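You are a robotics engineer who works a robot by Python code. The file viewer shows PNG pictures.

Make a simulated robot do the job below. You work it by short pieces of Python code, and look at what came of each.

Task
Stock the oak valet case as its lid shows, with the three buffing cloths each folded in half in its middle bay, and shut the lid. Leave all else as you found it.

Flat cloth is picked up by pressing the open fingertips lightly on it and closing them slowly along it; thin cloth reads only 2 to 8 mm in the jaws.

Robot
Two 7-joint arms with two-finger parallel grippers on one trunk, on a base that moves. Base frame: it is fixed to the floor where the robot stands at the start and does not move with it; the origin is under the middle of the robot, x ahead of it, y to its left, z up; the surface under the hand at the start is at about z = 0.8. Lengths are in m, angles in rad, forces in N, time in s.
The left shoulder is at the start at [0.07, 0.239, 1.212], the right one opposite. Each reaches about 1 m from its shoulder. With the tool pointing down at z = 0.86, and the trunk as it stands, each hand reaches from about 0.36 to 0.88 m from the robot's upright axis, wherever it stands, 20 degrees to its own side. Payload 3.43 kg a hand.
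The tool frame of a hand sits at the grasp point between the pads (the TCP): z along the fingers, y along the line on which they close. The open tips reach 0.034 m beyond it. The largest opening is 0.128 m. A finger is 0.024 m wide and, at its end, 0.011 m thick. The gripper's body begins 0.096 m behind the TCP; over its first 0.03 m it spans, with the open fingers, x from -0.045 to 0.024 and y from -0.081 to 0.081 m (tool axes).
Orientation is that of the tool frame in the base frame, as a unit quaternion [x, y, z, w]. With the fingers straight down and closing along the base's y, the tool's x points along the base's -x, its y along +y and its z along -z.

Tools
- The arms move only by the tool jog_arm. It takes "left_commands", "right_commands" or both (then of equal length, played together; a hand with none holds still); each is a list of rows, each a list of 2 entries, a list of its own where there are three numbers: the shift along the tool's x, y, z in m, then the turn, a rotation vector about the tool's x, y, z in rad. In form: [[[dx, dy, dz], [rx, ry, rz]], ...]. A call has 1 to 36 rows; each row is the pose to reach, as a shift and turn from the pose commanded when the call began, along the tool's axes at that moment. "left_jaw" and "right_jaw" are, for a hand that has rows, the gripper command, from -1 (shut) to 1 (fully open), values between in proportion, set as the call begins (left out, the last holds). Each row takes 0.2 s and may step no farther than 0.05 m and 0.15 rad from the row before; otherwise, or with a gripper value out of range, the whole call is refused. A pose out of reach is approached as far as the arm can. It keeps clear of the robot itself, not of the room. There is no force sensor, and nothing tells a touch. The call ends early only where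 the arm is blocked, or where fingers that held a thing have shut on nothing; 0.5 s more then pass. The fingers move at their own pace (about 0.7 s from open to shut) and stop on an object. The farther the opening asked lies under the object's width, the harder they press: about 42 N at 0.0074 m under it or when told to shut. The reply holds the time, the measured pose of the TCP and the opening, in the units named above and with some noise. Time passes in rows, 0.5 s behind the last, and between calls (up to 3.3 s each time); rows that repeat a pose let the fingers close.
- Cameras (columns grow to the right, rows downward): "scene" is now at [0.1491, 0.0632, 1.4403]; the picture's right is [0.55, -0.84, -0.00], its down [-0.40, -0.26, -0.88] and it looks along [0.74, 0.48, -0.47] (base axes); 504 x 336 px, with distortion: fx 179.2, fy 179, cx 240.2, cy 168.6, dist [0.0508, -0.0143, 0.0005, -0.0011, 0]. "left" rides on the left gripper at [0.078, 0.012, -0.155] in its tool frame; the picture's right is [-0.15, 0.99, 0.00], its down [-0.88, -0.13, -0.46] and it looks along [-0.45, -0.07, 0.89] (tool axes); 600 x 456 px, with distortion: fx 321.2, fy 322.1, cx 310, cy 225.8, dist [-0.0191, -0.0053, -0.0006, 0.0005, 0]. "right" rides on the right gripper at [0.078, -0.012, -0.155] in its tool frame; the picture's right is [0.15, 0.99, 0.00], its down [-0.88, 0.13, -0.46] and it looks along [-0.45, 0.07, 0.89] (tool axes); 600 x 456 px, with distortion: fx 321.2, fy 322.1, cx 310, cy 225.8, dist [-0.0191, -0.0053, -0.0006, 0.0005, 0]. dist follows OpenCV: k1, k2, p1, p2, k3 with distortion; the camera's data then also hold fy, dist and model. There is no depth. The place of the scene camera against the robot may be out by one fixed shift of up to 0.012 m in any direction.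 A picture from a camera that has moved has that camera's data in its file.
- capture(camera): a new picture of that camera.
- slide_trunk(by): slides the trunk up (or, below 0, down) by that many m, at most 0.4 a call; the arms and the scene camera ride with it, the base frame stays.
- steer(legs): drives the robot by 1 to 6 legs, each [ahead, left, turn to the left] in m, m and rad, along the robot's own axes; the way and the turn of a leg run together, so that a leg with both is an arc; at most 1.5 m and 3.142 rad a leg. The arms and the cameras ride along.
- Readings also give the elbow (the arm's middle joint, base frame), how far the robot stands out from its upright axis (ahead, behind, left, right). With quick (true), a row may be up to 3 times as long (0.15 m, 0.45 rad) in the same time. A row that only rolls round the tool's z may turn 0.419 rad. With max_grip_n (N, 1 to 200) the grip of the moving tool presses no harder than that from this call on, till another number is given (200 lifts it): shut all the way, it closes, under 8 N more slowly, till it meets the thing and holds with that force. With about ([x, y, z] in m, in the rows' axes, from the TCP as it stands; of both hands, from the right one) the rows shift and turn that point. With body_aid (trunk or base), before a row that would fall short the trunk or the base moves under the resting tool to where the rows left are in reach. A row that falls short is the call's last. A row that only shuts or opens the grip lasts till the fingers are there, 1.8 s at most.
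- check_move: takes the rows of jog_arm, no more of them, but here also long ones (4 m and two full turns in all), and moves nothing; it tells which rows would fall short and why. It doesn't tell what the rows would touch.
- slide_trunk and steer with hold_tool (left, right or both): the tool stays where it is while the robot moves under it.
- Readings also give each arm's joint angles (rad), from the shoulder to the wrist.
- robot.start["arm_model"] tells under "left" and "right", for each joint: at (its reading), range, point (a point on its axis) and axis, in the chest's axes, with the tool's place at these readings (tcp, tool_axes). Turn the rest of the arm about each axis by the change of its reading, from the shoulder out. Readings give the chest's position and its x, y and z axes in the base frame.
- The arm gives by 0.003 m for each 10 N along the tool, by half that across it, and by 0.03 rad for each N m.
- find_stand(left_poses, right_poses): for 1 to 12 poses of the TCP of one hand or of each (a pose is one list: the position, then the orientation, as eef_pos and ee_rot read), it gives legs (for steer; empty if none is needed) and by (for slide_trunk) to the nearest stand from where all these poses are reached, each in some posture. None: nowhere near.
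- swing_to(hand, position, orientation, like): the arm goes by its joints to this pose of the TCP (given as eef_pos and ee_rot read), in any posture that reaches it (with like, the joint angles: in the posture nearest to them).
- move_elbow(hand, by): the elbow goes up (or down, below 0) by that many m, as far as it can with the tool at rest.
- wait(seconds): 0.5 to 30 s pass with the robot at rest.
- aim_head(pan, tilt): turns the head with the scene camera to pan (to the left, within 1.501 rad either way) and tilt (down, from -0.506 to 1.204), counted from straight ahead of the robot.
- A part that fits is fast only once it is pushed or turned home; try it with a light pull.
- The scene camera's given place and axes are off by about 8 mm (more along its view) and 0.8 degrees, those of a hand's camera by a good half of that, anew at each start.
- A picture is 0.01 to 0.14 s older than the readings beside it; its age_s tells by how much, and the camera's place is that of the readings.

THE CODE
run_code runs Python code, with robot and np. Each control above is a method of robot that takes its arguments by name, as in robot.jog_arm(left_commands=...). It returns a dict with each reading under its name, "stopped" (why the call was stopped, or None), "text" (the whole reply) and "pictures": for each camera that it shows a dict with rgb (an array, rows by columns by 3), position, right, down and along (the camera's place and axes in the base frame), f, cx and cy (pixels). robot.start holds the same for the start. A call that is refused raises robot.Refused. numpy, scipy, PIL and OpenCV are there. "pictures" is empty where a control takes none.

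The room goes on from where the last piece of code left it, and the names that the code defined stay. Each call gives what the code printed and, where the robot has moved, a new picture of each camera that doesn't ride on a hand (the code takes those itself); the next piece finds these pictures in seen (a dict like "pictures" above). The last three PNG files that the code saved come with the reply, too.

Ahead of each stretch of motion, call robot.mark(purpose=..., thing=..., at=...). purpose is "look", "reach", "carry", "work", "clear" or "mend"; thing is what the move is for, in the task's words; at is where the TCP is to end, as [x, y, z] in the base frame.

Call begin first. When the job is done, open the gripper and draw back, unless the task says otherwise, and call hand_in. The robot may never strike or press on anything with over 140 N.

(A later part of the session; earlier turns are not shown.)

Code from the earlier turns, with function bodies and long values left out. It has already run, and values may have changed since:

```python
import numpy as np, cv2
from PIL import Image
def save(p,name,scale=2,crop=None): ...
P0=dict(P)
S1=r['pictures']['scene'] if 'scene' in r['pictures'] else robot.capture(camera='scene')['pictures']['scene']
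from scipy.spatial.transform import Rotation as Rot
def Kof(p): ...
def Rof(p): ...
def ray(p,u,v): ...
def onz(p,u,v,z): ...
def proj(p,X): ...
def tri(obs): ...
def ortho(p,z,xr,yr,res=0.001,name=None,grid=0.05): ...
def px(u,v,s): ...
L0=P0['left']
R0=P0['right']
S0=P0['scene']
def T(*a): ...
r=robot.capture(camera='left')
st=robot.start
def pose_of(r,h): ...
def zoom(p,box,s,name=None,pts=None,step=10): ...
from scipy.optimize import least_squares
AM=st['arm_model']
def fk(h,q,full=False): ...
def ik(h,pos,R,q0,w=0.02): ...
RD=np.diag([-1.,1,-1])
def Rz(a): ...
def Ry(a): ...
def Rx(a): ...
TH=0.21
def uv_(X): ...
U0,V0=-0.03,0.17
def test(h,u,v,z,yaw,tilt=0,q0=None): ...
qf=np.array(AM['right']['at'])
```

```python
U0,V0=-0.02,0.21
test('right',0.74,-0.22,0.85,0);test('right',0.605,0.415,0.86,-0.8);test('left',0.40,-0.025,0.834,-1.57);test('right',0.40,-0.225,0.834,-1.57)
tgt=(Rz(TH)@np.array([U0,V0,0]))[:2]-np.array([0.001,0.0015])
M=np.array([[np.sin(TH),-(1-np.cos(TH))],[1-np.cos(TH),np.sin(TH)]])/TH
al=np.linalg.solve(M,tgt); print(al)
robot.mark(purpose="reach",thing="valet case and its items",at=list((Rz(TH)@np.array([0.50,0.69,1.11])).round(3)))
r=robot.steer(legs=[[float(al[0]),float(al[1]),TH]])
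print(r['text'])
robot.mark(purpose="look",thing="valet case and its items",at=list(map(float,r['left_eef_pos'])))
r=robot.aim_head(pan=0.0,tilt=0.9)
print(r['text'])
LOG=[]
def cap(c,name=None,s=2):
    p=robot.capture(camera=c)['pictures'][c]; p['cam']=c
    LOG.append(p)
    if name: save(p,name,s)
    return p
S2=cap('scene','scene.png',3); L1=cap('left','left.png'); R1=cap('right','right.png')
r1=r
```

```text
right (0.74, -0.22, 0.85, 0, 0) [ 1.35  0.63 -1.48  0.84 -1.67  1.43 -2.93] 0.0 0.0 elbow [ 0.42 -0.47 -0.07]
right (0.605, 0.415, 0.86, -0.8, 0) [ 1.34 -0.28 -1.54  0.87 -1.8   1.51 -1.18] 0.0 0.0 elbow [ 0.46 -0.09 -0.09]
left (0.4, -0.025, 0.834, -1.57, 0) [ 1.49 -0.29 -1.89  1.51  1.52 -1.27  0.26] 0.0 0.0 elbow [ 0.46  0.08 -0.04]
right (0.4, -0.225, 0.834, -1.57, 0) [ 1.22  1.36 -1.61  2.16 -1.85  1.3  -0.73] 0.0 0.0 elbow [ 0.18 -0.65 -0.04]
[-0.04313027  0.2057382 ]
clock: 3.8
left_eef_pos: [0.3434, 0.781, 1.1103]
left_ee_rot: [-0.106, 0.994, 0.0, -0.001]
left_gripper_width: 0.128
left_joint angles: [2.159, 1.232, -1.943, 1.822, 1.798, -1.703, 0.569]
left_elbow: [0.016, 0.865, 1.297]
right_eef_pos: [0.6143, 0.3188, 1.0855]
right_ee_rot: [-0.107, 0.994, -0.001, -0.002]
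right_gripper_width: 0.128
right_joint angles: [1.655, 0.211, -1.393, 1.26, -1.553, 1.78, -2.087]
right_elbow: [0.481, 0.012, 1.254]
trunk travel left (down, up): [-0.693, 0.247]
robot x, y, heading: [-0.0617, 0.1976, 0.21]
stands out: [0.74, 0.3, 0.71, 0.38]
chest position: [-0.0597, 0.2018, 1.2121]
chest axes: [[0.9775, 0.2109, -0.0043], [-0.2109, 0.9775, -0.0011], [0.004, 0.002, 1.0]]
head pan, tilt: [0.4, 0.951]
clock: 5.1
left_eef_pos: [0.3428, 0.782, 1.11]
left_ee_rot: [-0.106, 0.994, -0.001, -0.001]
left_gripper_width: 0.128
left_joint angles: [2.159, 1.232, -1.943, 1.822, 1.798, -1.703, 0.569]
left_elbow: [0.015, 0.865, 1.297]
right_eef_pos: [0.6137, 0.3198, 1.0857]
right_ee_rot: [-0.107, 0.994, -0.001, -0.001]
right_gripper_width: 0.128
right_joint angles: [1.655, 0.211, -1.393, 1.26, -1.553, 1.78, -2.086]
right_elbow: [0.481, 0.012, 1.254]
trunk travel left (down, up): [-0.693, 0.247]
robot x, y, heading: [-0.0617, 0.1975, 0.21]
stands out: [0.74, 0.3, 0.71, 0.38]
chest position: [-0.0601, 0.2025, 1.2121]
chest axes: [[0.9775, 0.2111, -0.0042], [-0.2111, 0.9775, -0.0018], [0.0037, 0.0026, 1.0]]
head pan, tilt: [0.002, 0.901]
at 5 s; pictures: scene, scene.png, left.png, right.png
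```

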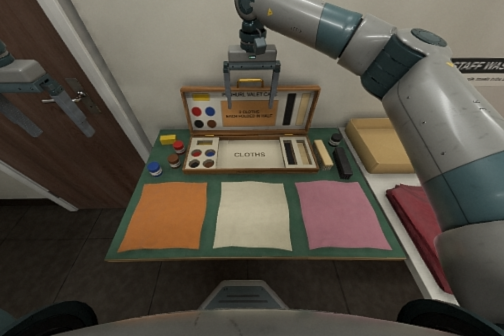

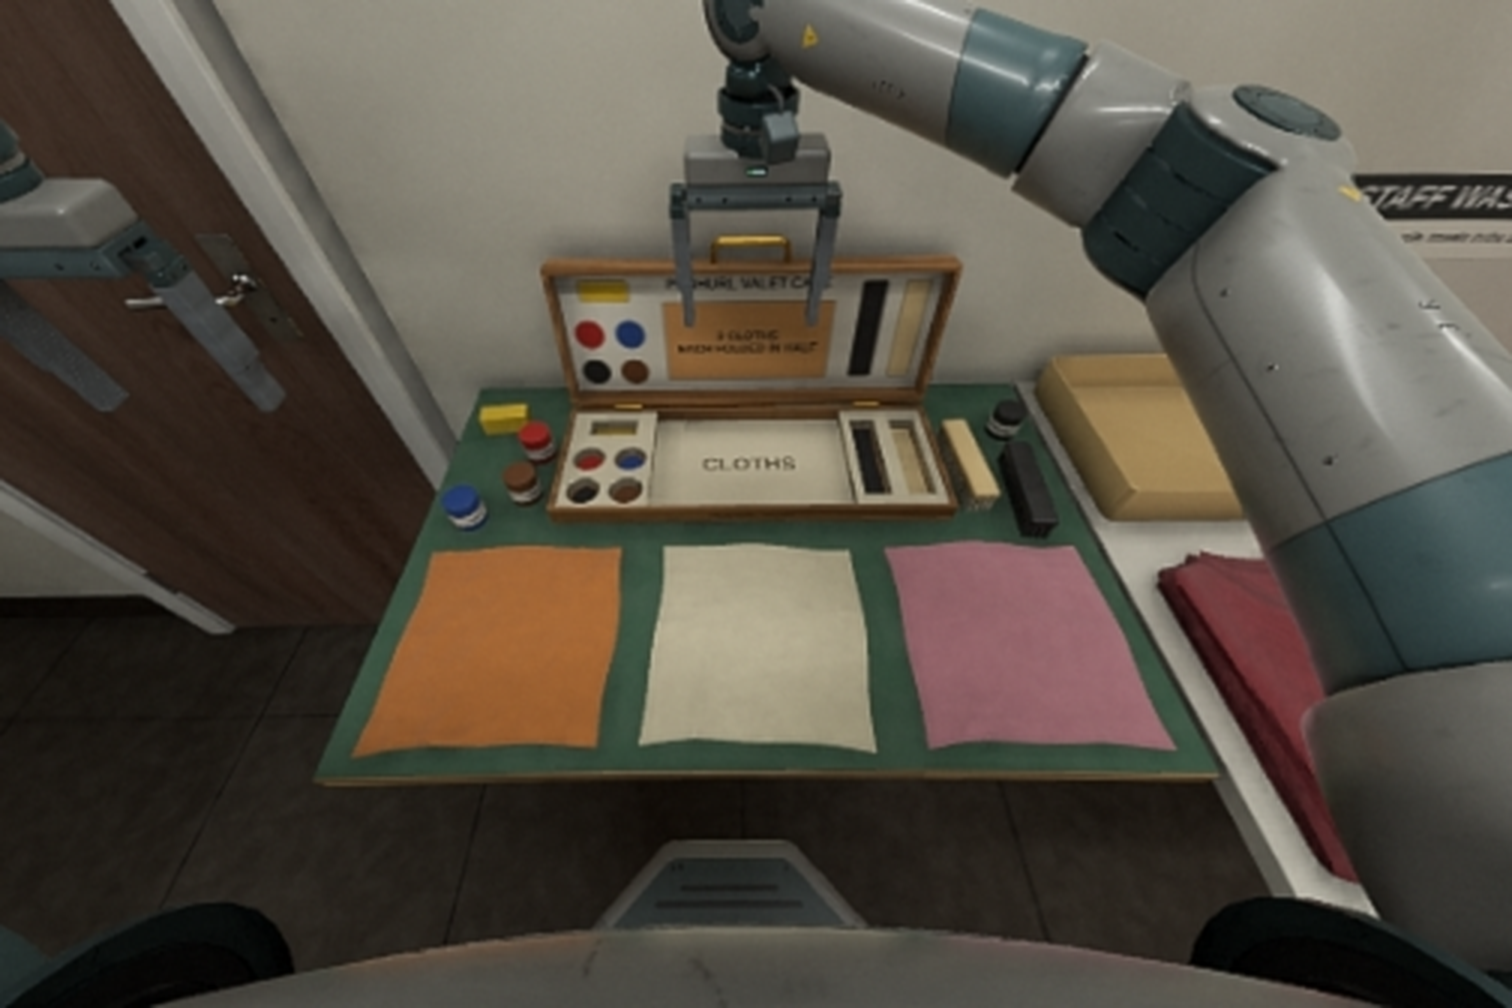

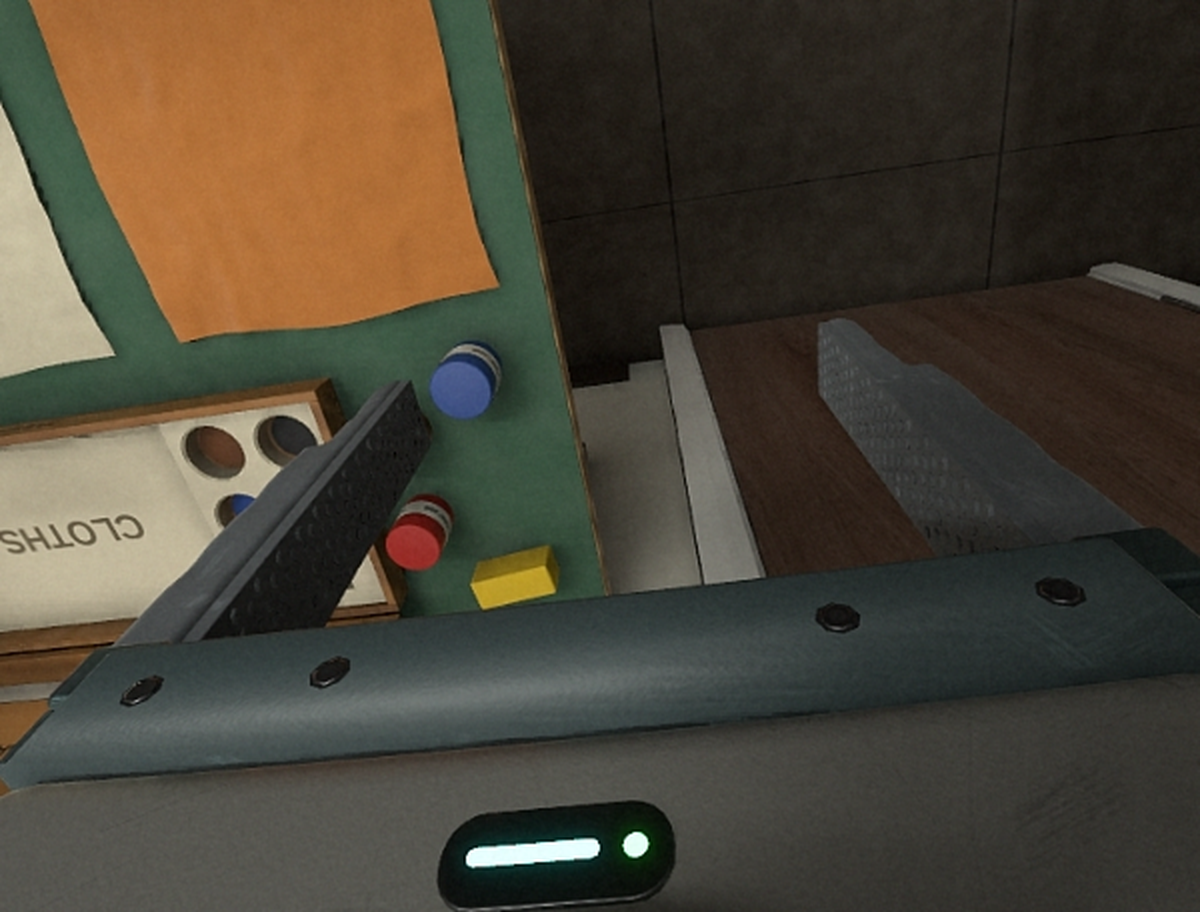

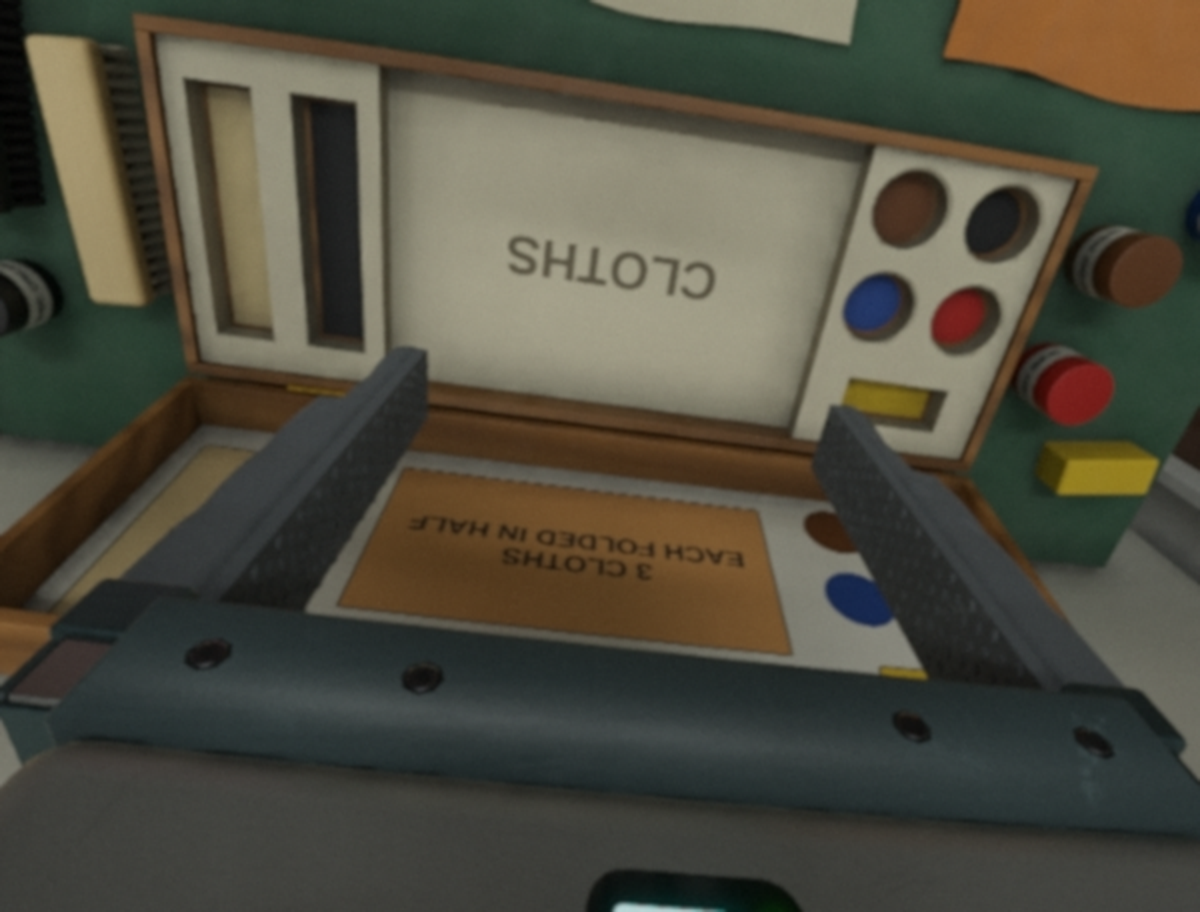

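```python
def capn(c,n=4,name=None,s=2):
    ps=[robot.capture(camera=c)['pictures'][c] for i in range(n)]
    p=dict(ps[-1]); p['cam']=c
    p['rgb']=np.mean([q['rgb'].astype(float) for q in ps],0).round().astype(np.uint8)
    for k in('position','right','down','along'): p[k]=np.mean([q[k] for q in ps],0)
    p['sd']=(np.std([q['position'] for q in ps],0),np.std([q['along'] for q in ps],0))
    LOG.append(p)
    if name: save(p,name,s)
    return p
L1=capn('left',6);R1=capn('right',6);S2=capn('scene',6)
print(L1['sd'],R1['sd'],S2['sd'])
for p,c in((L0,'left'),(R0,'right'),(S0,'scene'),(S1,'scene')): p['cam']=c
VW=dict(L0=L0,R0=R0,L1=L1,R1=R1,S0=S0,S1=S1,S2=S2)
OBS={ # pixel coords in the enlarged pictures
'ys_nr':dict(L0=(651,395),R1=(850,377)),'ys_nl':dict(L0=(745,362),R1=(947,391)),'ys_fl':dict(L0=(755,400),R1=(934,430)),
'bs_nr':dict(L0=(141,413),R0=(867,126),R1=(291,93)),'bs_nl':dict(L0=(181,398),R0=(933,122),R1=(357,102)),
'bs_fr':dict(R0=(846,370),R1=(309,344)),'bs_fl':dict(R0=(901,366),R1=(363,351)),
'ts_nr':dict(L0=(78,437),R0=(763,133),R1=(184,78)),'ts_nl':dict(L0=(117,424),R0=(828,129),R1=(249,88)),
'ts_fr':dict(R0=(757,377),R1=(218,332)),'ts_fl':dict(R0=(812,373),R1=(272,339)),
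'li_fr':dict(L0=(637,461),R1=(791,437),S2=(657,412),S1=(605,369)),'li_fl':dict(L0=(797,410),R1=(960,459),L1=(387,602)),
'ri_fl':dict(R0=(918,394),S2=(839,411),S1=(783,393)),
'cFL':dict(L0=(734,125),R1=(1098,169),L1=(330,378),S2=(548,508),S1=(472,449)),'cFR':dict(L0=(30,417),R0=(728,80),R1=(133,16),S2=(959,505),S1=(869,502)),
'cr_fl':dict(L0=(477,153),L1=(116,356),R1=(851,45),S2=(665,545),S1=(572,500),S0=(638,783)),
'cr_fr':dict(L0=(164,275),S2=(850,549),S1=(750,532),S0=(830,861)),
'or_fr':dict(L0=(557,115),L1=(180,342),R1=(944,58),S2=(622,547),S1=(531,494),S0=(598,769)),
'or_fl':dict(L1=(499,287),S2=(433,551),S1=(361,474),S0=(447,721)),
'pk_fl':dict(L0=(118,304),S2=(884,548),S1=(786,534),S0=(875,876)),
'pk_fr':dict(R0=(469,13),S2=(1076,545),S1=(983,563),S0=(1151,977)),
'cr_nl':dict(S2=(638,745),S1=(486,680)),'cr_nr':dict(S2=(877,753),S1=(705,728)),'pk_nl':dict(S2=(929,748),S1=(757,736)),'pk_nr':dict(S2=(1177,750),S1=(1008,783)),
'blue':dict(L0=(931,64),L1=(462,388),S2=(461,498),S1=(392,425)),
'brown':dict(L0=(833,183),R1=(1144,270),S2=(519,474),S1=(452,411)),
'red':dict(L0=(851,306),L1=(413,545),R1=(1079,394),S2=(534,432),S1=(480,374)),
'black':dict(L0=(55,632),R0=(550,391),S2=(1010,411),S1=(960,414)),
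'y_fl':dict(L0=(1005,355),L1=(556,592),R1=(1146,494)),'y_nl':dict(L0=(995,317),L1=(547,562),R1=(1159,461)),'y_fr':dict(L1=(481,610),R1=(1056,494)),'y_nr':dict(L1=(471,582),R1=(1065,461)),
'lidTL':dict(S2=(542,270),S1=(488,211),S0=(625,503)),'lidTR':dict(S2=(962,268),S1=(912,248),S0=(1003,570)),
}
PT={k:{v:px(*uv,3 if v[0]=='S' else 2) for v,uv in d.items()} for k,d in OBS.items()}
# fingertip inner corners in tool frame -> pixels
FT={'left':[((0.012,-0.064,0.034),(204.8,189.7)),((-0.012,-0.064,0.034),(214.5,221.5)),((0.012,0.064,0.034),(408.8,161.5)),((-0.012,0.064,0.034),(409.2,197))],
    'right':[((0.012,-0.064,0.034),(212.8,175)),((-0.012,-0.064,0.034),(213.2,208)),((0.012,0.064,0.034),(415.5,202)),((-0.012,0.064,0.034),(405.5,232))]}
NOM={'left':dict(L0,position=np.array([0.078,0.012,-0.155]),right=np.array([-0.1467,0.9892,0]),down=np.array([-0.8807,-0.1305,-0.4554]),along=np.array([-0.4505,-0.0668,0.8903])),
     'right':dict(R0,position=np.array([0.078,-0.012,-0.155]),right=np.array([0.1467,0.9892,0]),down=np.array([-0.8807,0.1305,-0.4554]),along=np.array([-0.4505,0.0668,0.8903]))}
def corr(p,c,extra=None):
    R=Rof(p); q=dict(p); pos=np.array(p['position'])+R.T@c[:3]
    R2=Rot.from_rotvec(c[3:]).as_matrix()@R
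    if extra is not None:
        pos=pos+extra[:3]; R2=R2@Rot.from_rotvec(extra[3:]).as_matrix().T
    q['position']=pos; q['right'],q['down'],q['along']=R2; return q
def BA(VW,PT,verbose=True):
    names=list(PT); vn=list(VW); ci={'left':0,'right':1,'scene':2}
    X0=np.array([tri([(VW[v],*uv) for v,uv in PT[k].items()])[0] for k in names])
    def unpack(x): return x[:18].reshape(3,6),x[18:18+6*len(vn)].reshape(-1,6),x[18+6*len(vn):].reshape(-1,3)
    def f(x):
        C,E,X=unpack(x); res=[]
        for j,v in enumerate(vn):
            p=corr(VW[v],C[ci[VW[v]['cam']]],E[j]); idx=[i for i,k in enumerate(names) if v in PT[k]]
            if idx: res.append(((proj(p,X[idx])-np.array([PT[names[i]][v] for i in idx]))/0.6).ravel())
        for h in('left','right'):
            p=corr(NOM[h],C[ci[h]]); res.append(((proj(p,[a for a,b in FT[h]])-np.array([b for a,b in FT[h]]))/1.0).ravel())
        res.append((C/np.array([[.003]*3+[.005]*3]*2+[[.007]*3+[.009]*3])).ravel())
        res.append((E/np.array([.0006]*3+[.0012]*3)).ravel())
        return np.concatenate(res)
    s=least_squares(f,np.r_[np.zeros(18+6*len(vn)),X0.ravel()],loss='soft_l1',x_scale=0.003)
    C,E,X=unpack(s.x)
    CV={v:corr(VW[v],C[ci[VW[v]['cam']]],E[j]) for j,v in enumerate(vn)}
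    if verbose:
        print(C.round(4)); print(E.round(4)); print('rms',np.sqrt(np.mean(f(s.x)**2)))
        for i,k in enumerate(names): print(k,uv_(X[i]).round(4),{v:float(np.linalg.norm(proj(CV[v],X[i])[0]-uv).round(1)) for v,uv in PT[k].items()})
    return dict(zip(ci,C)),CV,dict(zip(names,X))
CAL,CV,XP=BA(VW,PT)
```

```text
(array([0., 0., 0.]), array([0.00000000e+00, 0.00000000e+00, 1.11022302e-16])) (array([1.11022302e-16, 0.00000000e+00, 2.22044605e-16]), array([0.00000000e+00, 2.77555756e-17, 0.00000000e+00])) (array([0., 0., 0.]), array([0.00000000e+00, 0.00000000e+00, 1.11022302e-16]))
[[ 0.0016  0.0049 -0.0001 -0.0005  0.0013  0.0041]
 [-0.0011 -0.0026 -0.0018  0.0011  0.0039 -0.0054]
 [-0.0044  0.0039 -0.0149 -0.0003  0.0018 -0.0091]]
[[-0.      0.      0.0001 -0.0003  0.0001  0.    ]
 [-0.     -0.     -0.     -0.0001  0.0001 -0.    ]
 [-0.0001 -0.     -0.      0.0001  0.0002 -0.    ]
 [ 0.0001  0.      0.      0.0001 -0.0003 -0.0002]
 [-0.0002 -0.0001 -0.0002 -0.0002  0.001  -0.0003]
 [ 0.0002 -0.0001  0.0001 -0.0001 -0.0006 -0.0002]
 [ 0.      0.0002  0.      0.0004 -0.0003  0.0006]]
rms 0.7515661302633608
ys_nr [0.7179 0.3498 0.8208] {'L0': 0.3, 'R1': 0.3}
ys_nl [0.7187 0.4228 0.8175] {'L0': 0.1, 'R1': 0.1}
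ys_fl [0.7475 0.4215 0.8229] {'L0': 0.4, 'R1': 0.4}
bs_nr [ 0.5962 -0.0223  0.8212] {'L0': 0.2, 'R0': 0.1, 'R1': 0.2}
bs_nl [0.5962 0.016  0.8219] {'L0': 0.6, 'R0': 0.1, 'R1': 0.6}
bs_fr [ 0.7475 -0.0215  0.8214] {'R0': 0.1, 'R1': 0.1}
bs_fl [0.7465 0.0156 0.8229] {'R0': 0.2, 'R1': 0.2}
ts_nr [ 0.596  -0.0834  0.822 ] {'L0': 0.6, 'R0': 0.1, 'R1': 0.3}
ts_nl [ 0.5966 -0.0456  0.8226] {'L0': 0.4, 'R0': 0.2, 'R1': 0.1}
ts_fr [ 0.7481 -0.0829  0.8216] {'R0': 0.2, 'R1': 0.2}
ts_fl [ 0.747  -0.0455  0.8235] {'R0': 0.1, 'R1': 0.1}
li_fr [0.7679 0.3214 0.8206] {'L0': 0.4, 'R1': 0.4, 'S2': 0.3, 'S1': 0.4}
li_fl [0.7658 0.4481 0.8251] {'L0': 0.5, 'R1': 0.3, 'L1': 0.3}
ri_fl [0.7695 0.032  0.8189] {'R0': 0.1, 'S2': 0.5, 'S1': 0.6}
cFL [0.566  0.4607 0.8171] {'L0': 2.5, 'R1': 1.4, 'L1': 4.0, 'S2': 1.8, 'S1': 1.3}
cFR [ 0.5682 -0.1047  0.8264] {'L0': 0.7, 'R0': 0.5, 'R1': 0.6, 'S2': 0.4, 'S1': 0.8}
cr_fl [0.5241 0.2966 0.8007] {'L0': 0.5, 'L1': 0.3, 'R1': 0.4, 'S2': 0.3, 'S1': 0.5, 'S0': 0.3}
cr_fr [0.5155 0.0468 0.8007] {'L0': 0.0, 'S2': 0.2, 'S1': 0.5, 'S0': 0.4}
or_fr [0.5218 0.3537 0.8015] {'L0': 0.6, 'L1': 0.9, 'R1': 0.5, 'S2': 0.4, 'S1': 0.5, 'S0': 0.2}
or_fl [0.5157 0.6029 0.8015] {'L1': 0.3, 'S2': 0.3, 'S1': 0.8, 'S0': 0.2}
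pk_fl [ 0.5203 -0.0015  0.7983] {'L0': 0.2, 'S2': 0.4, 'S1': 0.0, 'S0': 0.1}
pk_fr [ 0.5222 -0.2505  0.8012] {'R0': 0.4, 'S2': 0.8, 'S1': 0.5, 'S0': 0.5}
cr_nl [0.2707 0.3087 0.7927] {'S2': 0.0, 'S1': 0.0}
cr_nr [0.262  0.0558 0.7967] {'S2': 0.1, 'S1': 0.1}
pk_nl [2.660e-01 3.000e-04 7.957e-01] {'S2': 0.4, 'S1': 0.4}
pk_nr [ 0.2667 -0.2478  0.8044] {'S2': 0.1, 'S1': 0.1}
blue [0.5735 0.5694 0.842 ] {'L0': 0.4, 'L1': 0.4, 'S2': 0.1, 'S1': 0.3}
brown [0.6167 0.5029 0.84  ] {'L0': 0.3, 'R1': 0.4, 'S2': 0.3, 'S1': 0.3}
red [0.6987 0.4971 0.8428] {'L0': 2.3, 'L1': 0.2, 'R1': 0.5, 'S2': 0.3, 'S1': 0.4}
black [ 0.7414 -0.2243  0.8405] {'L0': 0.5, 'R0': 0.3, 'S2': 0.3, 'S1': 0.2}
y_fl [0.7728 0.5985 0.8285] {'L0': 0.5, 'L1': 0.1, 'R1': 0.5}
y_nl [0.7445 0.5961 0.8252] {'L0': 0.1, 'L1': 0.8, 'R1': 0.7}
y_fr [0.7825 0.5295 0.8285] {'L1': 0.4, 'R1': 0.3}
y_nr [0.7559 0.5266 0.8242] {'L1': 0.3, 'R1': 0.2}
lidTL [0.8101 0.4569 1.0338] {'S2': 0.3, 'S1': 0.2, 'S0': 0.6}
lidTR [ 0.8124 -0.1012  1.0357] {'S2': 1.3, 'S1': 0.4, 'S0': 0.6}
at 5 s; pictures: none, as the robot has not moved
```

```python
from scipy.ndimage import map_coordinates, gaussian_filter
RT=Rz(TH)
def W(u,v,z): return RT@np.array([u,v,z],float)
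def totab(p):
    q=dict(p); q['position']=RT.T@p['position']
    for k in('right','down','along'): q[k]=RT.T@np.array(p[k])
    return q
def cc(p): return totab(corr(p,CAL[p['cam']]))
TV={v:totab(p) for v,p in CV.items()}
def circ(c,r,n=48,a0=0,a1=2*np.pi):
    a=np.linspace(a0,a1,n,endpoint=False); P=np.stack([c[0]+r*np.cos(a),c[1]+r*np.sin(a),np.full(n,c[2])],1)
    N=np.stack([np.cos(a),np.sin(a),0*a],1); return P,N
def rect(c,L,Wd,yaw,n=14):
    P=[];N=[]; R=Rz(yaw); s=np.linspace(-0.42,0.42,n)
    for sg in(-1,1):
        for t in s: P.append([sg*L/2,t*Wd*0.85,0]);N.append([sg,0,0])
        for t in s: P.append([t*L,sg*Wd/2,0]);N.append([0,sg,0])
    return np.array(P)@R.T+np.array(c),np.array(N,float)@R.T
def edges(p,P,N,rng=3,pol=0,minG=3):
    im=gaussian_filter(p['rgb'].astype(float),(0.6,0.6,0))
    uv=proj(p,P); Tn=np.cross([0,0,1.],N); t=proj(p,P+Tn*1e-4)-uv; n=np.stack([t[:,1],-t[:,0]],1); n/=np.linalg.norm(n,axis=1)[:,None]+1e-12
    n*=np.sign(np.sum(n*(proj(p,P+N*1e-4)-uv),1))[:,None]
    s=np.arange(-rng-0.5,rng+0.51,0.25); Q=uv[:,None]+n[:,None]*s[None,:,None]
    V=np.stack([map_coordinates(im[...,c],[Q[...,1],Q[...,0]],order=1,mode='nearest') for c in range(3)],-1)
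    D=V[:,4:]-V[:,:-4]; G=np.linalg.norm(D,axis=2) if pol==0 else pol*D.sum(2)/1.7
    k=G.argmax(1); sm=s[2:-2]; g=G.max(1)
    off=np.array([np.sum(sm*np.clip(G[i]-0.7*g[i],0,None)*(abs(sm-sm[k[i]])<1.6))/max(1e-9,np.sum(np.clip(G[i]-0.7*g[i],0,None)*(abs(sm-sm[k[i]])<1.6))) for i in range(len(k))])
    ok=(g>minG)&(k>0)&(k<len(sm)-1)&(uv[:,0]>3)&(uv[:,1]>3)&(uv[:,0]<im.shape[1]-4)&(uv[:,1]<im.shape[0]-4)
    return uv+n*off[:,None],n,ok
def efit(model,x0,views,pol=0,fix=(),rngs=(4,3,2,2),prior=None):
    x=np.array(x0,float); free=[i for i in range(len(x)) if i not in fix]
    for rg in rngs:
        P,N=model(x); E=[edges(p,P,N,rg,pol) for p in views]
        def f(y):
            xx=x.copy(); xx[free]=y; P,_=model(xx)
            return np.concatenate([np.sum((proj(p,P)-e)*n,1)[ok] for p,(e,n,ok) in zip(views,E)])
        s=least_squares(f,x[free],loss='cauchy',f_scale=0.4,x_scale=0.001); x[free]=s.x
    return x,round(float(np.median(abs(s.fun))),2),len(s.fun)
mc=lambda x:circ(x[:3],x[3]); mr=lambda x:rect(x[:3],x[3],x[4],x[5])
def overlay(p,sets,box=None,s=3,name=None):
    P=np.concatenate(sets); uv=proj(p,P)
    if box is None:
        g=uv[(uv[:,0]>-50)&(uv[:,1]>-50)&(uv[:,0]<650)&(uv[:,1]<500)]
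        box=(max(0,int(g[:,0].min())-25),max(0,int(g[:,1].min())-25),min(p['rgb'].shape[1],int(g[:,0].max())+25),min(p['rgb'].shape[0],int(g[:,1].max())+25))
    im=zoom(p,box,s,step=20)
    for u,v in uv:
        if abs(u)<2000: cv2.circle(im,(int((u-box[0]+.5)*s),int((v-box[1]+.5)*s)),1,(255,0,255),-1)
    if name: Image.fromarray(im).save(name)
    return im
WELL={}
for n,(u,v) in dict(black=(0.608,0.417),brown=(0.608,0.356),red=(0.671,0.417),blue=(0.671,0.356)).items():
    x,e,k=efit(mc,[u,v,0.822,0.0235],[TV['L0'],TV['R1']],pol=1); WELL[n]=x; print('well',n,x.round(4),e,k)
SLOT={}
for n,x0,vs in (('yellow',[0.733,0.386,0.822,0.03,0.072,0],['L0','R1']),('black',[0.6715,-0.003,0.822,0.151,0.038,0],['R0','R1']),('tan',[0.6715,-0.0645,0.822,0.151,0.038,0],['R0','R1'])):
    x,e,k=efit(mr,x0,[TV[v] for v in vs],pol=1); SLOT[n]=x; print('slot',n,x.round(4),e,k)
TIN={}
for n,vs in dict(blue=['L0','L1'],brown=['L0','R1'],red=['L1','R1'],black=['R0','L0']).items():
    x,e,k=efit(mc,[*uv_(XP[n]),0.021],[TV[v] for v in vs],rngs=(2,2,1.5)); TIN[n]=x; print('tin',n,x.round(4),e,k)
x,e,k=efit(mr,[0.764,0.5625,0.826,0.027,0.069,0.15],[TV[v] for v in('L1','R1')],rngs=(2,2,1.5)); YB=x; print('yellow',x.round(4),e,k)
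print('tan brush',[tri([(TV['R0'],*px(*a,2)),(TV['R1'],*px(*b,2))]) for a,b in (((626,121),(24,34)),((688,113),(94,38)),((652,371),(91,303)),((706,365),(148,305)))])
sets=[mc(x)[0] for x in list(WELL.values())+list(TIN.values())]+[mr(x)[0] for x in list(SLOT.values())+[YB]]
overlay(TV['R1'],sets,(0,0,600,300),2.5,'a.png'); overlay(TV['L0'],sets,(260,0,540,240),4,'b.png'); overlay(TV['L1'],sets,(80,150,320,320),5,'c.png')
```

```text
well black [0.6061 0.4157 0.8181 0.0235] 0.21 96
well brown [0.6063 0.3544 0.8183 0.0235] 0.18 96
well red [0.6684 0.4159 0.8183 0.0236] 0.19 96
well blue [0.6685 0.3546 0.8187 0.0236] 0.14 96
slot yellow [0.734  0.3856 0.8201 0.0326 0.0726 0.0036] 0.14 104
slot black [ 0.6718 -0.0033  0.8219  0.152   0.0378  0.0028] 0.09 112
slot tan [ 0.672  -0.0644  0.8219  0.1524  0.0385  0.0019] 0.13 112
tin blue [0.5737 0.5694 0.8468 0.0214] 0.11 95
tin brown [0.6175 0.5021 0.8425 0.0218] 0.18 93
tin red [0.6996 0.4964 0.8449 0.0219] 0.18 96
tin black [ 0.7444 -0.2255  0.8369  0.0241] 0.54 65
yellow [0.7632 0.5621 0.8275 0.03   0.0694 0.1453] 0.15 112
tan brush [(array([ 0.58457499, -0.16349416,  0.83445221]), [0.0, 0.0]), (array([ 0.5824512 , -0.12786162,  0.82867869]), [0.0004, 0.0004]), (array([ 0.73434733, -0.15561371,  0.83513902]), [0.0001, 0.0001]), (array([ 0.73211034, -0.11945713,  0.83350885]), [0.0008, 0.0008])]
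at 5 s; pictures: a.png, b.png, c.png
```

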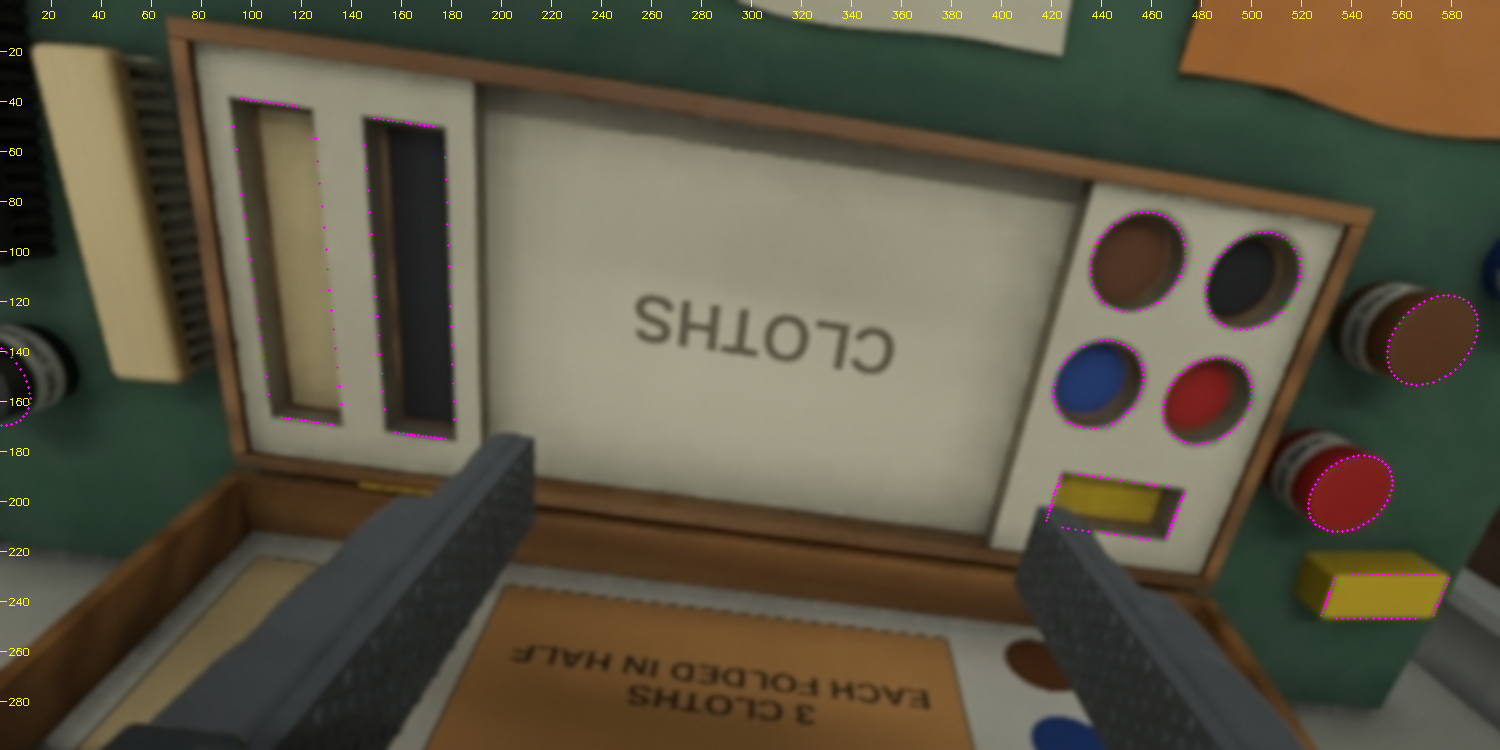

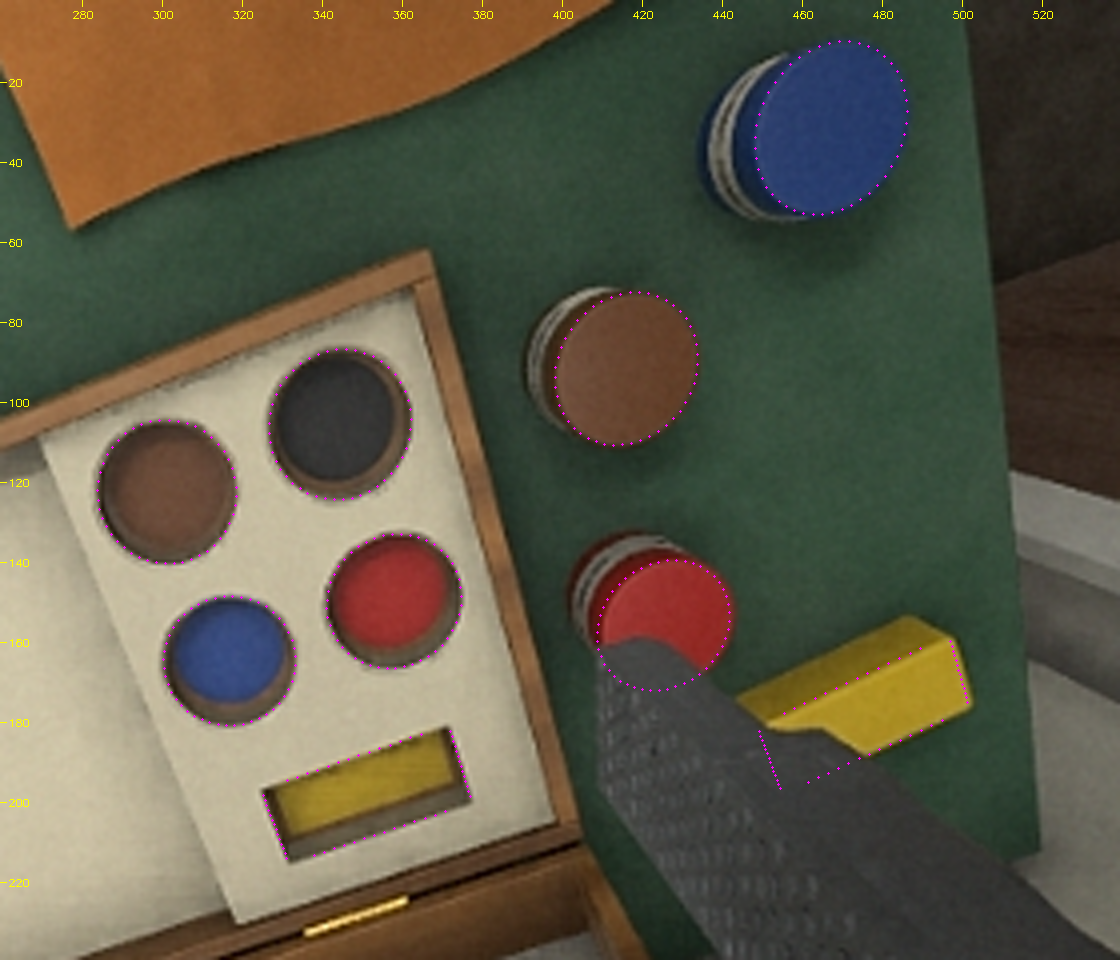

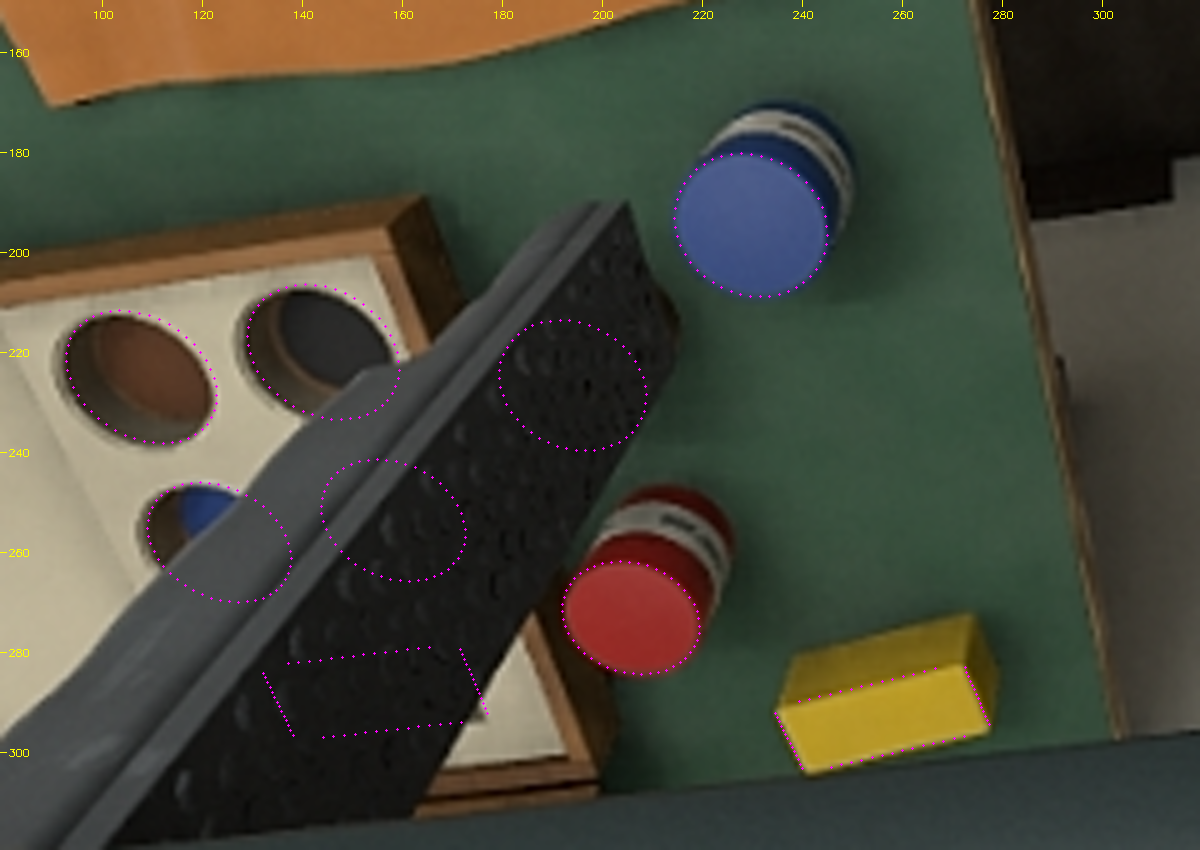

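```python
from scipy.spatial.transform import Slerp
def OR(yaw=0,tilt=0): return Ry(-tilt)@Rz(yaw)@RD   # table frame; tilt>0: fingers point away from the robot
CUR={}; LAST={}
def meas(r,h):
    p,R=pose_of(r,h); return RT.T@p,RT.T@R
for h in('left','right'): CUR[h]=meas(r1,h)
def jaw(w): return float(np.clip(2*w/0.128-1,-1,1))
def dense(start,wps,blend):
    # wps: (pos,R,speed); corners rounded by blend
    P=[start[0]]+[np.array(w[0],float) for w in wps]; Rs=[start[1]]+[w[1] for w in wps]
    n=len(P)-1; L=[np.linalg.norm(P[i+1]-P[i]) for i in range(n)]
    sl=Slerp(np.arange(n+1),Rot.from_matrix(np.array(Rs)))
    s=np.linspace(0,n,n*200+1); lin=lambda t:np.stack([np.interp(t,np.arange(n+1),[p[k] for p in P]) for k in range(3)],-1)
    X=lin(s)
    for i in range(1,n):
        b=min(blend,0.5*L[i-1],0.5*L[i])
        if b<1e-4: continue
        a0=i-b/L[i-1]; a1=i+b/L[i]; m=(s>=a0)&(s<=a1)
        t=np.interp(s[m],[a0,i,a1],[0,0.5,1])[:,None]
        X[m]=(1-t)**2*lin(a0)+2*t*(1-t)*P[i]+t*t*lin(a1)
    V=np.array([wps[min(n-1,int(t))][2] for t in s[:-1]+1e-9])
    return X,sl(s),V
def timed(start,wps,blend=0.03,acc=0.45,wmax=0.6):
    X,Q,V=dense(start,wps,blend)
    d=np.linalg.norm(np.diff(X,axis=0),axis=1); a=(Q[:-1].inv()*Q[1:]).magnitude()
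    ds=np.maximum(np.maximum(d,a*V/wmax),1e-9)
    v=np.r_[0,np.minimum(V[:-1],V[1:]),0]
    for i in range(1,len(v)): v[i]=min(v[i],np.sqrt(v[i-1]**2+2*acc*ds[i-1]))
    for i in range(len(v)-2,-1,-1): v[i]=min(v[i],np.sqrt(v[i+1]**2+2*acc*ds[i]))
    t=np.r_[0,np.cumsum(2*ds/np.maximum(v[:-1]+v[1:],1e-6))]
    return t,X,Q
def sample(tr,n):
    t,X,Q=tr; ts=np.linspace(0,t[-1],n+1)[1:]
    return list(zip(np.stack([np.interp(ts,t,X[:,k]) for k in range(3)],1),Slerp(t,Q)(np.clip(ts,0,t[-1])).as_matrix()))
def torows(h,poses):
    p0,R0_=CUR[h]
    return [[list(map(float,R0_.T@(p-p0))),list(map(float,Rot.from_matrix(R0_.T@R).as_rotvec()))] for p,R in poses]
def report(r):
    for h in('left','right'):
        p,R=meas(r,h); e=Rot.from_matrix(R@RD.T).as_euler('zyx')
        print(h,p.round(4),'yaw,tilt,roll',(e*[1,-1,1]).round(3),'w',r[h+'_gripper_width'],'q',r[h+'_joint angles'])
    print('t',r['clock'],'stopped',r['stopped'],'chest z',r['chest position'][2])
def play(poses,jaws={},contact=(),check=True,dry=False,**kw):
    args={h+'_commands':torows(h,ps) for h,ps in poses.items()}
    if check or dry:
        c=robot.check_move(**args)
        if dry: print(len(list(poses.values())[0]),'rows',c['text']); return c
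        LAST['check']=c
        if 'short' in c['text'] and not c['text'].lower().startswith('no'): 
            if not OKTXT(c['text']): print('CHECK:',c['text']); raise RuntimeError('check')
    for h,w in jaws.items(): args[h+'_jaw']=jaw(w)
    r=robot.jog_arm(**args,**kw); LAST['r']=r
    for h in poses:
        m=meas(r,h); tg=poses[h][-1]
        print(h,'err mm',((m[0]-tg[0])*1000).round(1),'rad',Rot.from_matrix(m[1]@tg[1].T).as_rotvec().round(3))
        CUR[h]=(np.array(tg[0]),tg[1]) if (h in contact and not r['stopped']) else m
    report(r)
    if r['stopped']: print(r['text'])
    return r
OKTXT=lambda t:False
def plan(left=None,right=None,blend=0.03,hold=0,**kw):
    tr={h:timed(CUR[h],w,blend,**kw) for h,w in(('left',left),('right',right)) if w}
    n=max(1,int(np.ceil(max(t[0][-1] for t in tr.values())/0.2)))
    return {h:sample(t,n)+[sample(t,n)[-1]]*hold for h,t in tr.items()}
def mark(purpose,thing,at): robot.mark(purpose=purpose,thing=thing,at=[round(float(x),4) for x in RT@np.array(at,float)])
pl=plan(left=[((0.763,0.562,0.915),OR(0.145),0.2)],right=[((0.6585,-0.1415,0.925),OR(0.055),0.2)])
c=play(pl,dry=True); print(c.keys())
```

```text
12 rows every row is in reach
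dict_keys(['stopped', 'text', 'every row is in reach', 'pictures'])
at 5 s; pictures: scene
```

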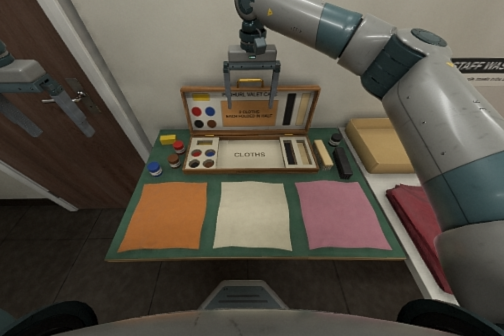

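```python
import time
def play(poses,jaws={},contact=(),dry=False,**kw):
    args={h+'_commands':torows(h,ps) for h,ps in poses.items()}
    c=robot.check_move(**args)
    if dry: print(len(list(poses.values())[0]),'rows',c['text']); return c
    if 'every row is in reach' not in c['text']: print('CHECK:',c['text']); raise RuntimeError('check')
    for h,w in jaws.items(): args[h+'_jaw']=jaw(w)
    r=robot.jog_arm(**args,**kw); LAST['r']=r
    for h in poses:
        m=meas(r,h); tg=poses[h][-1]
        print(h,'err mm',((m[0]-tg[0])*1000).round(1),'rad',Rot.from_matrix(m[1]@tg[1].T).as_rotvec().round(3))
        CUR[h]=(np.array(tg[0]),tg[1]) if (h in contact and not r['stopped']) else m
    report(r,list(poses))
    if r['stopped']: print(r['text'])
    return r
def report(r,hs=('left','right')):
    for h in hs:
        p,R=meas(r,h); e=Rot.from_matrix(R@RD.T).as_euler('zyx')
        print('  ',h,p.round(4),'yaw,tilt,roll',(e*[1,-1,1]).round(3),'w',r[h+'_gripper_width'],'q',r[h+'_joint angles'])
    print('   t',r['clock'],'stopped',r['stopped'],'chest z',r['chest position'][2])
mark('reach','pale brush',(0.6585,-0.1415,0.858))
r=play(plan(right=[((0.6585,-0.1415,0.925),OR(0.055),0.2)]),{'right':0.048})
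R2=capn('right',4,'right.png'); print(R2.keys())
```

```text
right err mm [-1.2 -1.6  0.8] rad [0.    0.004 0.002]
   right [ 0.6573 -0.1431  0.9258] yaw,tilt,roll [ 0.057 -0.004  0.   ] w 0.048 q [1.412, 0.813, -1.436, 1.457, -1.681, 1.574, -2.559]
   t 8.7 stopped None chest z 1.2121
dict_keys(['position', 'right', 'down', 'along', 'f', 'cx', 'cy', 'fy', 'dist', 'model', 'age_s', 'rgb', 'cam', 'sd'])
at 9 s; pictures: scene, right.png
```

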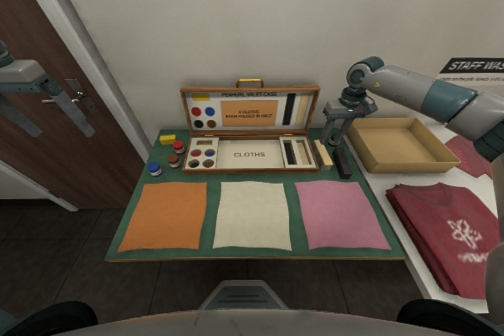

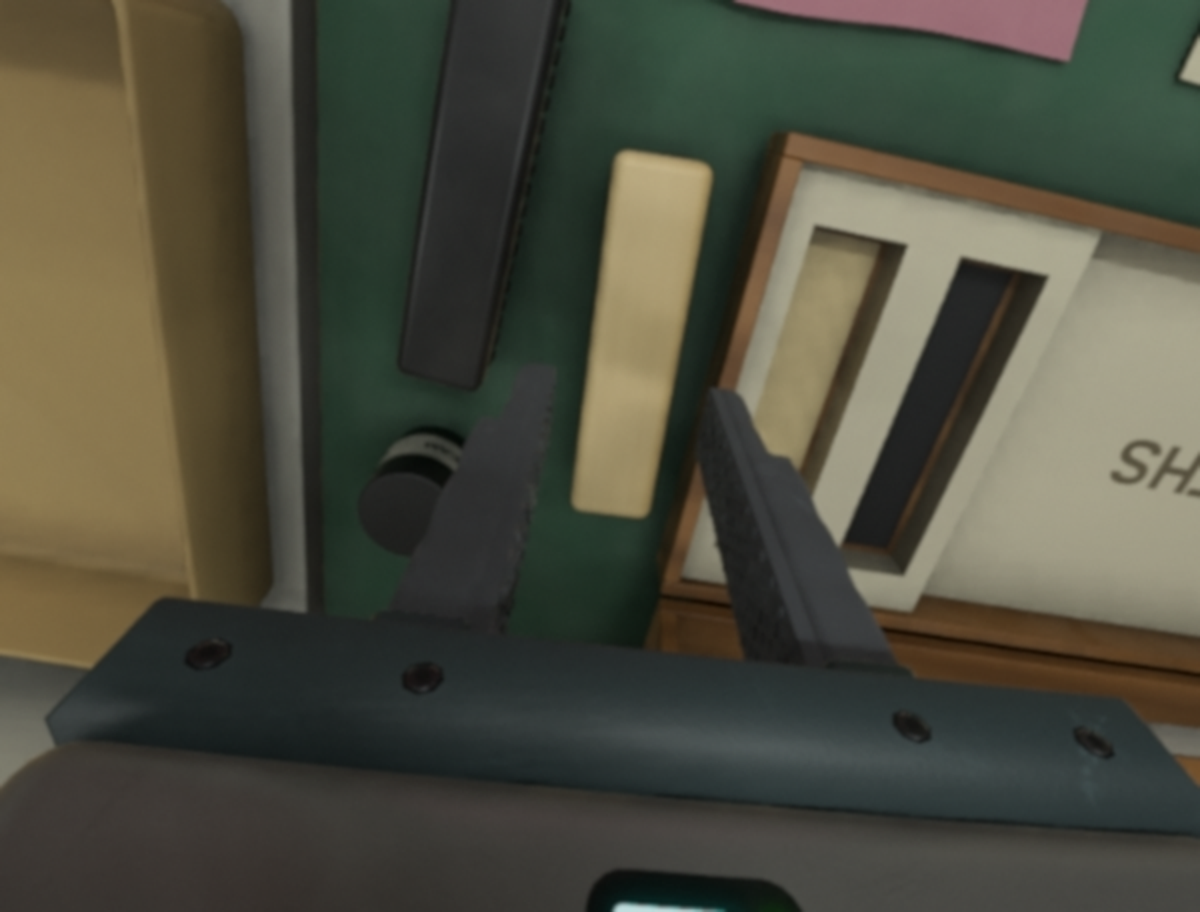

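```python
def toolpose(p):
    N=NOM[p['cam']]; R=Rof(p).T@Rof(N); t=p['position']-R@N['position']; return RT.T@t,RT.T@R
print(toolpose(R2),R2['sd'])
print(toolpose(r['pictures']['right']|{'cam':'right'}) if 'right' in r['pictures'] else r['pictures'].keys())
R2b=capn('right',4); print(toolpose(R2b)[0], R2b['age_s'], np.abs(R2b['rgb'].astype(float)-R2['rgb']).mean())
print(toolpose(R1)[0],meas(r1,'right')[0]); print(toolpose(L1)[0],meas(r1,'left')[0])
g=lambda p:cv2.cvtColor(p['rgb'],cv2.COLOR_RGB2GRAY).astype(np.float32)[:170,200:]
print(cv2.phaseCorrelate(g(R2),g(R2b)))
t2=cc(R2b)
for n in('black','tan'):
    print(n,efit(mr,SLOT[n],[t2],pol=1,fix=(2,))[0].round(4),efit(mr,SLOT[n],[t2,TV['R0'],TV['R1']],pol=1))
overlay(t2,[mr(SLOT[n])[0] for n in('black','tan')],(180,0,600,320),3,'a.png')
```

```text
(array([ 0.65688248, -0.14389464,  0.9262009 ]), array([[-0.99843572, -0.05575934, -0.00412431],
       [-0.0557643 ,  0.99844336,  0.00109766],
       [ 0.00405668,  0.00132593, -0.99999089]])) (array([0., 0., 0.]), array([0., 0., 0.]))
dict_keys([])
[ 0.65688248 -0.14389464  0.9262009 ] 0.038 0.6876303606237817
[0.66655096 0.18401802 1.08613219] [0.66688305 0.18484245 1.0857    ]
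[0.49953477 0.69319921 1.11038072] [0.49828464 0.69336012 1.11      ]
((0.0018405992201451227, -0.003198494033000543), 1.000658056471083)
black [ 0.6719 -0.0015  0.8219  0.1522  0.038   0.0036] (array([ 0.6713648 , -0.00263264,  0.82358513,  0.151249  ,  0.03779646,
        0.00284242]), 0.11, 167)
tan [ 0.6714 -0.0626  0.8219  0.1509  0.0385  0.0026] (array([ 0.672018  , -0.06432524,  0.8220274 ,  0.15231351,  0.03852624,
        0.00106004]), 0.13, 138)
at 9 s; pictures: a.png
```

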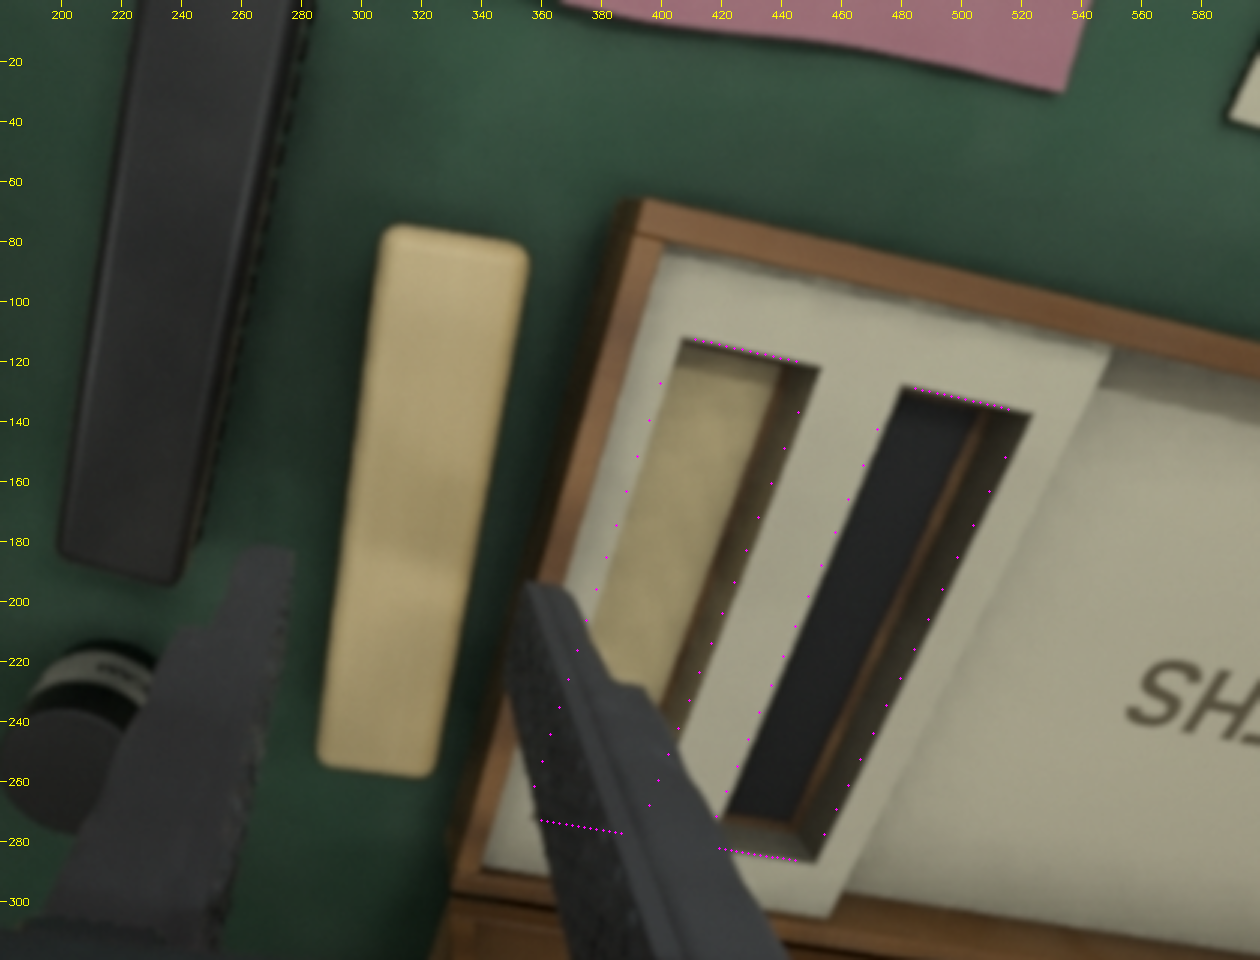

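```python
def camintool(p,r):
    t,R=pose_of(r,p['cam']); return R.T@(p['position']-t), Rof(p)@R
for h,lst in(('left',[(L0,st),(L1,r1)]),('right',[(R0,st),(R1,r1),(R2,r)])):
    A=[camintool(*a) for a in lst]; print(h,[a[0].round(4) for a in A])
    NOM[h]['position']=np.mean([a[0] for a in A],0); M=np.mean([a[1] for a in A],0); NOM[h]['right'],NOM[h]['down'],NOM[h]['along']=M
zoom(R2,(235,165,395,245),8,'a.png',step=5)
a=zoom(R0,(180,160,230,220),12,step=5);b=zoom(R0,(390,190,440,250),12,step=5); Image.fromarray(np.hstack([a,b])).save('b.png')
a=zoom(L1,(180,175,230,235),12,step=5);b=zoom(L1,(390,150,440,210),12,step=5); Image.fromarray(np.hstack([a,b])).save('c.png')
```

```text
left [array([ 0.0767,  0.0122, -0.1553]), array([ 0.0766,  0.0117, -0.1555])]
right [array([ 0.078 , -0.0132, -0.1554]), array([ 0.0782, -0.0128, -0.1555]), array([ 0.0785, -0.0128, -0.1554])]
at 9 s; pictures: a.png, b.png, c.png
```

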